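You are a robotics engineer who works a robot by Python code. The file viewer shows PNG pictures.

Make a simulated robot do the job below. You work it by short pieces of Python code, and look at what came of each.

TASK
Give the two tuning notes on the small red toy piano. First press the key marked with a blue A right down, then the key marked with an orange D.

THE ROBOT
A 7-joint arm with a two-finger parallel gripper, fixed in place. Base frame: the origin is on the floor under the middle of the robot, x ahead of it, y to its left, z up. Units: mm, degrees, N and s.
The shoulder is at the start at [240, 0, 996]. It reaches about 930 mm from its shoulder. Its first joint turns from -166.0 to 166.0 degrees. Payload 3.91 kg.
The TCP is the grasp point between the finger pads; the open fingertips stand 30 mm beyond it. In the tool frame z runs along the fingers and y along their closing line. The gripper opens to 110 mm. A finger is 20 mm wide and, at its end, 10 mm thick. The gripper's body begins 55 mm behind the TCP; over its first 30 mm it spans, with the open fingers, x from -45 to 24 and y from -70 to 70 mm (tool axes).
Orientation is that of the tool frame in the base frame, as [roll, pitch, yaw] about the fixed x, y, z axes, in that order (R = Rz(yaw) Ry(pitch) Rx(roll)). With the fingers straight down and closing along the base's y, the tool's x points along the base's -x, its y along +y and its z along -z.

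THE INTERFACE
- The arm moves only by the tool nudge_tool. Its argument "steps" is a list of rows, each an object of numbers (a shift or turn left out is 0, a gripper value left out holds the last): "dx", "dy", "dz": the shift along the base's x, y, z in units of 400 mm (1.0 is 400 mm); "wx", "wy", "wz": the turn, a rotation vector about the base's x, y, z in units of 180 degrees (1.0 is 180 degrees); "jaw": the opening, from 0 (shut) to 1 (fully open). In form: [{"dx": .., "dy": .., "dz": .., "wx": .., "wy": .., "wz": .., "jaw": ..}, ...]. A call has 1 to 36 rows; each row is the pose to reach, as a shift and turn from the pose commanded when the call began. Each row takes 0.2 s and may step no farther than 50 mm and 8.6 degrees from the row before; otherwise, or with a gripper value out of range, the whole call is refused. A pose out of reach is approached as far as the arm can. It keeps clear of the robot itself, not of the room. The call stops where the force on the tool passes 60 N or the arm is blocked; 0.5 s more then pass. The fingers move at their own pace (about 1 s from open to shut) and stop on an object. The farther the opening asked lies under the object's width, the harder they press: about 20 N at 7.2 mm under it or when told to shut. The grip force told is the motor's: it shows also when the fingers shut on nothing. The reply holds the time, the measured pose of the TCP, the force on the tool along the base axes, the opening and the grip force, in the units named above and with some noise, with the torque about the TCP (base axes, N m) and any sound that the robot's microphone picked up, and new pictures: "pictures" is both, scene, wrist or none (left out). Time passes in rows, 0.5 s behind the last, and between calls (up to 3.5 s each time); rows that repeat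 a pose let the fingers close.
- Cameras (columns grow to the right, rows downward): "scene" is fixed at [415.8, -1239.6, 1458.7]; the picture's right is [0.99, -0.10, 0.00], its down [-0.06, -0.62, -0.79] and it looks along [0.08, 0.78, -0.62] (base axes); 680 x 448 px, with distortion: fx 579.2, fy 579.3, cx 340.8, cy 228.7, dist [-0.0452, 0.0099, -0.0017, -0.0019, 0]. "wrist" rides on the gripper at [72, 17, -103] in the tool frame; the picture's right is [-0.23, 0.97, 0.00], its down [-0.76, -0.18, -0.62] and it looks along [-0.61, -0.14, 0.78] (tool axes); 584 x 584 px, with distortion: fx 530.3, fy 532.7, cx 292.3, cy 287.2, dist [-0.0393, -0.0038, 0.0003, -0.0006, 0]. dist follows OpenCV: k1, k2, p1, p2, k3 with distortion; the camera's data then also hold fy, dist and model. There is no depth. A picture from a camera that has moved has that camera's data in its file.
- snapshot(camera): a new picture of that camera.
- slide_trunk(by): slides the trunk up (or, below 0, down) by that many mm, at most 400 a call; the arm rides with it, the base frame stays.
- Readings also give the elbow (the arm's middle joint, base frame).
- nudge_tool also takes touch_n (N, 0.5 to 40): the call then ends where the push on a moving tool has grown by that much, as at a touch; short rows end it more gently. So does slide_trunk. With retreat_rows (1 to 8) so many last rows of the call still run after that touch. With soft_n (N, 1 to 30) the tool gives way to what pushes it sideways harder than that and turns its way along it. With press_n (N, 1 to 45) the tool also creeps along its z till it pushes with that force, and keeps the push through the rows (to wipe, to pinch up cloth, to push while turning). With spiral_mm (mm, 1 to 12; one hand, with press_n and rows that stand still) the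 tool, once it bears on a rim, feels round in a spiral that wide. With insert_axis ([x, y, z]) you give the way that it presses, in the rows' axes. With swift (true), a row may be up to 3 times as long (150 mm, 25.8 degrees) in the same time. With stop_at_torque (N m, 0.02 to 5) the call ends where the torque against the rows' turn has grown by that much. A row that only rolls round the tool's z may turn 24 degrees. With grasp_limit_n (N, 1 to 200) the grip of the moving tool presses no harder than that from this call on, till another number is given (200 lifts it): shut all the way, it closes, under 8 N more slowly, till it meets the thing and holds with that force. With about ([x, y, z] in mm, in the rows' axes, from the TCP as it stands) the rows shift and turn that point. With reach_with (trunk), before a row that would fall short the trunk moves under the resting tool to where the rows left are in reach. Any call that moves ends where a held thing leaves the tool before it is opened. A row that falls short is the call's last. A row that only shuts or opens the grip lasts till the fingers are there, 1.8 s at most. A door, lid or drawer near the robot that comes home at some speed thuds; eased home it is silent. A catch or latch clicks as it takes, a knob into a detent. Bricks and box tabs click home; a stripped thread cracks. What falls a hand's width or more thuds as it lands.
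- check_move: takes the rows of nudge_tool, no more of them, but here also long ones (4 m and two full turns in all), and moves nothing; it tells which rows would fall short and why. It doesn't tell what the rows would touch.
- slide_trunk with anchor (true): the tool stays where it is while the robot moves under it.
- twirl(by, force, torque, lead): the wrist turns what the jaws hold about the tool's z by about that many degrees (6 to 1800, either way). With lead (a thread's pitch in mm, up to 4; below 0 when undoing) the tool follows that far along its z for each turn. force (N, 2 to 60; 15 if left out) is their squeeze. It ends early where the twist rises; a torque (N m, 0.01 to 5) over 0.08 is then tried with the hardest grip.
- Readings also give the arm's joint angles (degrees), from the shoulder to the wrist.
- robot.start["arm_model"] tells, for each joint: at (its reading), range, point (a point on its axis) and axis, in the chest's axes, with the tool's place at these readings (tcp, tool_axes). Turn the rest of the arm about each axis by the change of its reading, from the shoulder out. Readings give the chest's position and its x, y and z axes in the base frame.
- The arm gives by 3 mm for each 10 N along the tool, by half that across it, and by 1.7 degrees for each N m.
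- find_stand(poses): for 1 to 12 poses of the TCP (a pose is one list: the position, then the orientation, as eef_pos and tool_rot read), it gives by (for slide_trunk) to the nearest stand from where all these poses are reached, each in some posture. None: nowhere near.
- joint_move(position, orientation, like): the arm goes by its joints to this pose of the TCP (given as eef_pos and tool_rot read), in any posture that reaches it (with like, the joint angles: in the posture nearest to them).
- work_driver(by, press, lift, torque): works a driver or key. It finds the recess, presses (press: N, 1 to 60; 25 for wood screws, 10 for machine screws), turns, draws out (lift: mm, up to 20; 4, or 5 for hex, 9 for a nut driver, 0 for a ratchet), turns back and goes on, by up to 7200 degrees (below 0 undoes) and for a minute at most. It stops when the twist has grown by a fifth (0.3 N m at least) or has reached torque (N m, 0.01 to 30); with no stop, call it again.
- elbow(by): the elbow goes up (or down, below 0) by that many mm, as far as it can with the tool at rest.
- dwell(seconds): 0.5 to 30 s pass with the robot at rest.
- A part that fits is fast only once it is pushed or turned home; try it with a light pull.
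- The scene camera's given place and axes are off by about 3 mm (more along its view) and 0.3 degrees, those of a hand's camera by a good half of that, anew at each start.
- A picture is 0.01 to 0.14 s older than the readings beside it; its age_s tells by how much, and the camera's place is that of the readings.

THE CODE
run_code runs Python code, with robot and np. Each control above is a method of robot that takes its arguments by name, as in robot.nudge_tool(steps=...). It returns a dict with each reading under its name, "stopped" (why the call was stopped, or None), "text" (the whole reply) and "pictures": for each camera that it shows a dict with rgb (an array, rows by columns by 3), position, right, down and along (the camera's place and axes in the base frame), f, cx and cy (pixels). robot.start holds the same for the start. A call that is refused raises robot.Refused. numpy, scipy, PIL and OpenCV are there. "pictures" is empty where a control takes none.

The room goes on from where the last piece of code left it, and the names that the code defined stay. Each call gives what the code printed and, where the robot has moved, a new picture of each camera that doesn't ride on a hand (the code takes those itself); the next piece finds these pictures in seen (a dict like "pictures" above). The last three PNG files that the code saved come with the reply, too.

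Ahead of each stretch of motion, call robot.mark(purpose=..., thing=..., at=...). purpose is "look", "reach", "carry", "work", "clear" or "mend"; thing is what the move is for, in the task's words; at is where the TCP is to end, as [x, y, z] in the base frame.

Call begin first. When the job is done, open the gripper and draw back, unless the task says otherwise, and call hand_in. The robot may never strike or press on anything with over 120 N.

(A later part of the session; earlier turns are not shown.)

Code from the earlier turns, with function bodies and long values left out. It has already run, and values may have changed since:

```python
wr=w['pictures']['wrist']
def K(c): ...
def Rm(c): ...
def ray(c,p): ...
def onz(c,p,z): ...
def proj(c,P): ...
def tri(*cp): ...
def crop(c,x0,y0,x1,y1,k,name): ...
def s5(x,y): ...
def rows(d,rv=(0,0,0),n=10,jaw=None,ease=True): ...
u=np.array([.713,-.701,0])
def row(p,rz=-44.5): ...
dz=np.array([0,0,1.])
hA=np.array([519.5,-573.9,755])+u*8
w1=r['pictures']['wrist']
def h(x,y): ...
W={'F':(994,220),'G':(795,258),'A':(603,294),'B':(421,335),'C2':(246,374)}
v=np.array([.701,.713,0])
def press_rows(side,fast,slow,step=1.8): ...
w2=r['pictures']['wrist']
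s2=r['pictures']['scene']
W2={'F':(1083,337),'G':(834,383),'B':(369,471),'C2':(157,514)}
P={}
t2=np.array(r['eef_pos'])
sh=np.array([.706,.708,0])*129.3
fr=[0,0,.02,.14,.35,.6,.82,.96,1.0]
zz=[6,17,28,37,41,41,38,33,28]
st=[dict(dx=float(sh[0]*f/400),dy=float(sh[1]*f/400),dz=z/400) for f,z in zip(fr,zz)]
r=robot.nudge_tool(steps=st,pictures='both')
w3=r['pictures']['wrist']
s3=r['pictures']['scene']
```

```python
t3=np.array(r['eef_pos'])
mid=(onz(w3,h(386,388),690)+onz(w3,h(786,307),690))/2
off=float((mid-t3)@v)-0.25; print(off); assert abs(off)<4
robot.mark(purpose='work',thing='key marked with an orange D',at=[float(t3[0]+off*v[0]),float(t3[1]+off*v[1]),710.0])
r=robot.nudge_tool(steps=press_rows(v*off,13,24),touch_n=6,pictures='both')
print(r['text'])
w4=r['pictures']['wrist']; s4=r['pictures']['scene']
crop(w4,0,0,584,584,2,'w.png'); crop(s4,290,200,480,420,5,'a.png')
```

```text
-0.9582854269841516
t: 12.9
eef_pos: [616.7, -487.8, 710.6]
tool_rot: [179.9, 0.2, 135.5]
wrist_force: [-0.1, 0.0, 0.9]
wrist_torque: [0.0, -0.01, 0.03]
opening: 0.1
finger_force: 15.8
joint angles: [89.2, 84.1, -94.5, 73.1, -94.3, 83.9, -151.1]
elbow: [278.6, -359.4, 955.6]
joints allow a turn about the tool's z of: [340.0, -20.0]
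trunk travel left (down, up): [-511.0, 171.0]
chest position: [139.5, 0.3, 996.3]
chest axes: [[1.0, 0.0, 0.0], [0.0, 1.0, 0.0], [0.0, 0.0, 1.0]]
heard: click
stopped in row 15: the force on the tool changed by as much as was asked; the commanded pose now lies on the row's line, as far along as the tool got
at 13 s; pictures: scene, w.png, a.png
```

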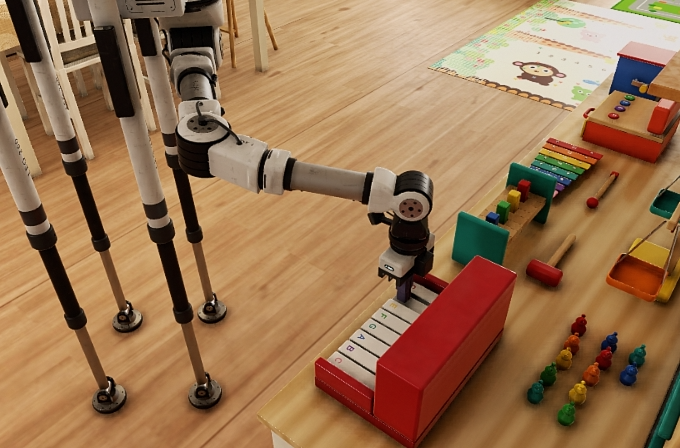

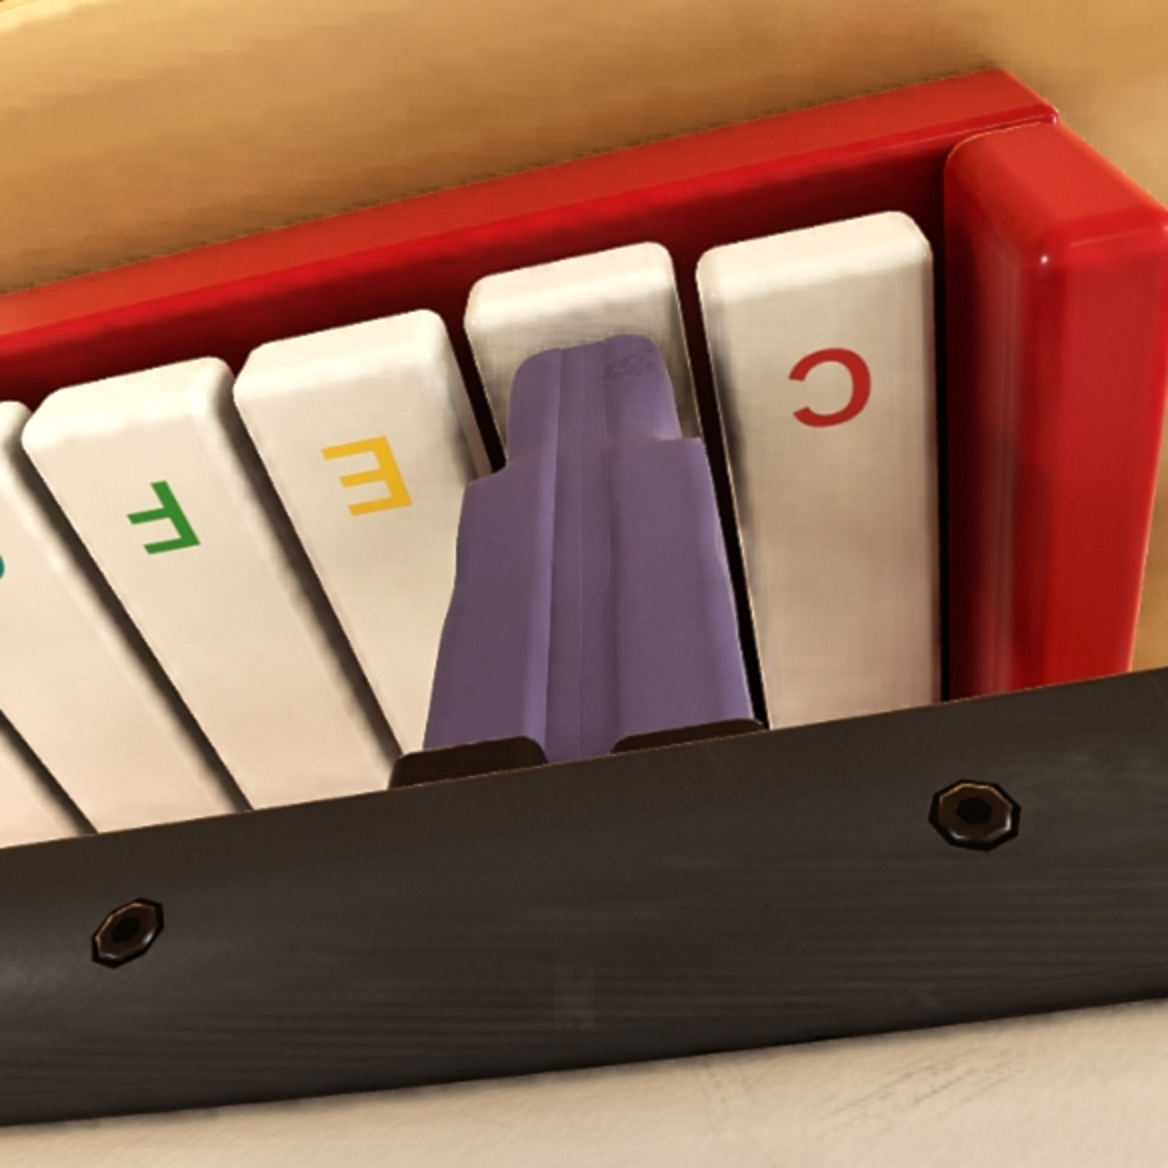

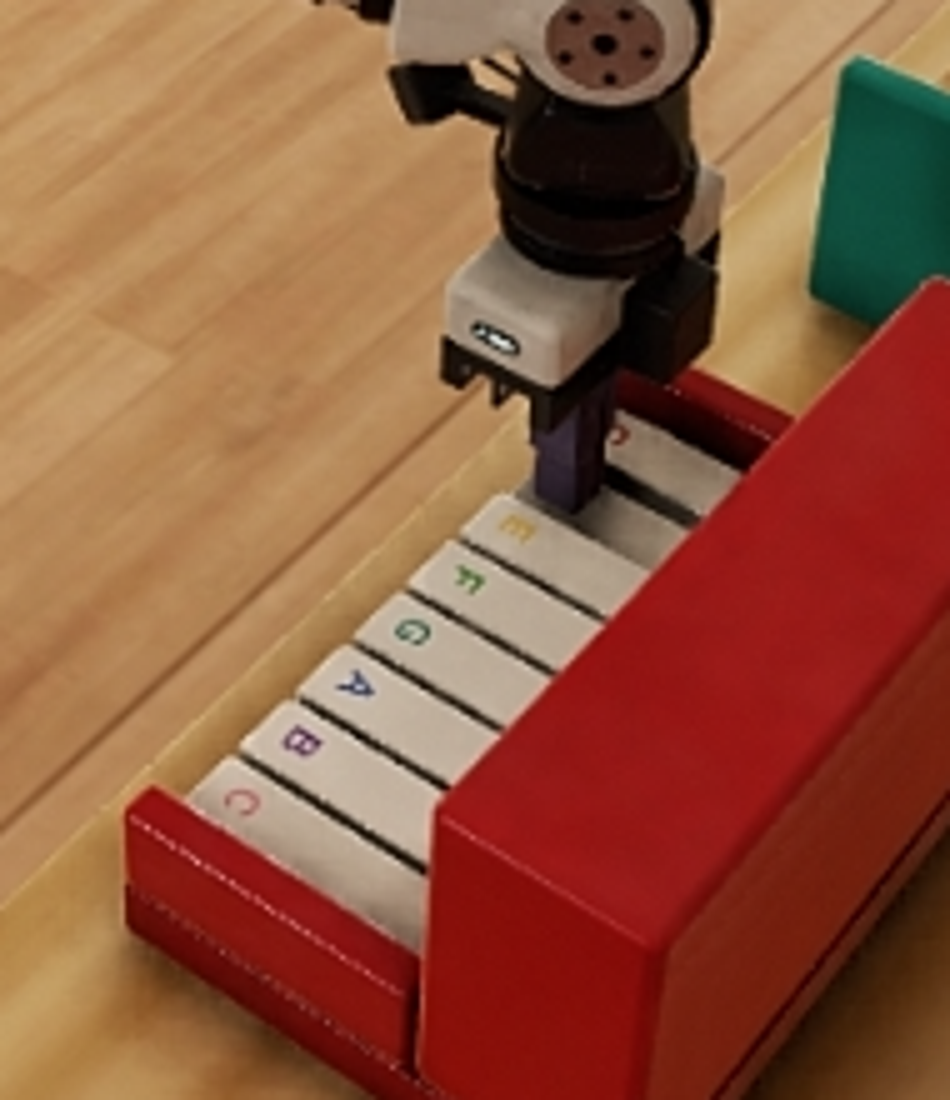

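```python
t4=np.array(r['eef_pos'])
zz=[7,22,45,72,100,125,143,155,160]; bk=[0,0,2,10,24,42,57,66,70]
st=[dict(dx=float(-u[0]*b/400),dy=float(-u[1]*b/400),dz=z/400,jaw=(1 if z>60 else 0)) for z,b in zip(zz,bk)]
print(robot.check_move(steps=st)['text'])
robot.mark(purpose='clear',thing='small red toy piano',at=(t4-70*u+160*dz).round(1).tolist())
r=robot.nudge_tool(steps=st,pictures='both')
print(r['text'])
crop(r['pictures']['wrist'],0,0,584,584,1,'w.png'); crop(r['pictures']['scene'],290,240,540,448,5,'a.png')
```

```text
every row is in reach
t: 15.0
eef_pos: [565.5, -437.4, 870.3]
tool_rot: [179.9, 0.2, 135.5]
wrist_force: [0.4, 0.1, -0.2]
wrist_torque: [0.02, 0.0, 0.01]
opening: 110.1
finger_force: 0.1
joint angles: [99.7, 96.2, -84.6, 91.8, -83.5, 95.1, -142.8]
elbow: [213.2, -355.6, 1039.1]
joints allow a turn about the tool's z of: [310.0, -30.0]
trunk travel left (down, up): [-511.0, 171.0]
chest position: [139.5, 0.3, 996.4]
chest axes: [[1.0, 0.0, 0.0], [0.0, 1.0, 0.0], [0.0, 0.0, 1.0]]
at 15 s; pictures: scene, w.png, a.png
```

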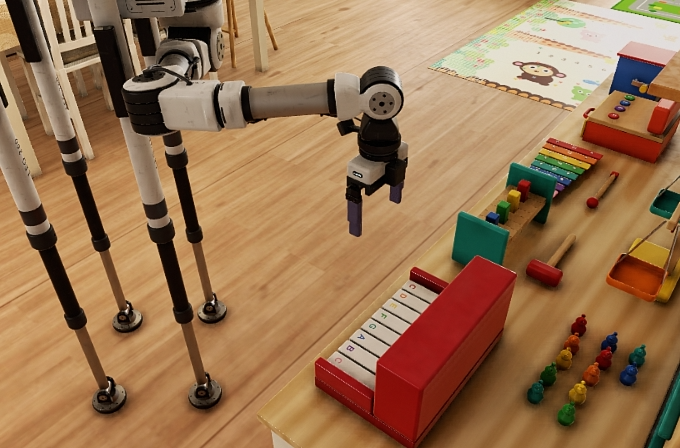

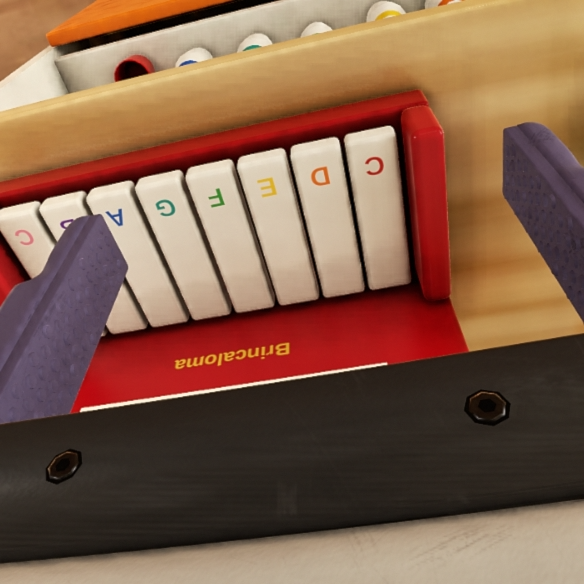

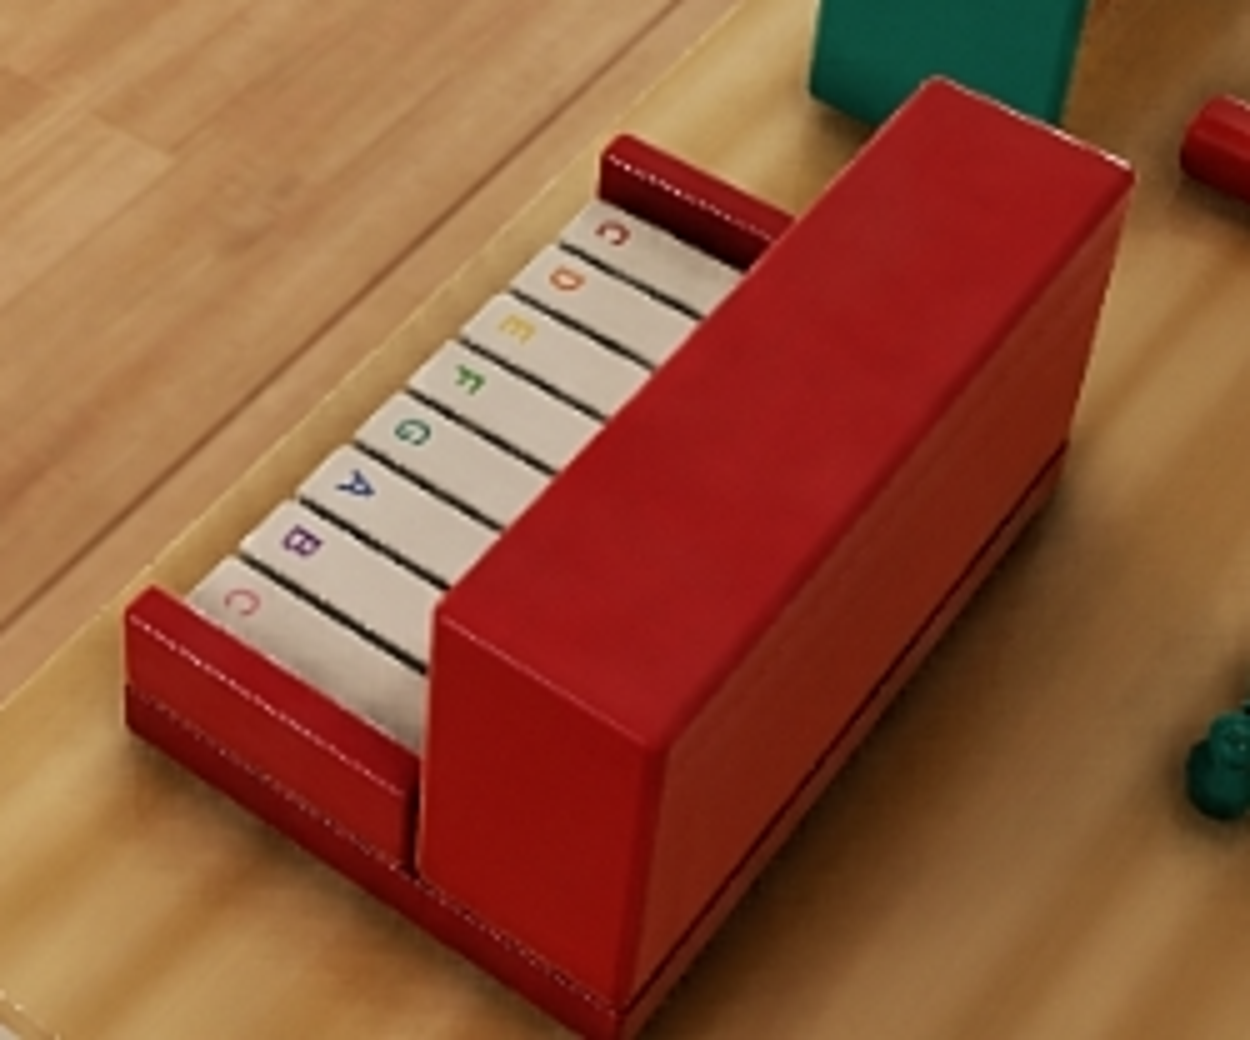

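Request:
hand_in()

```text
Handed in.
```

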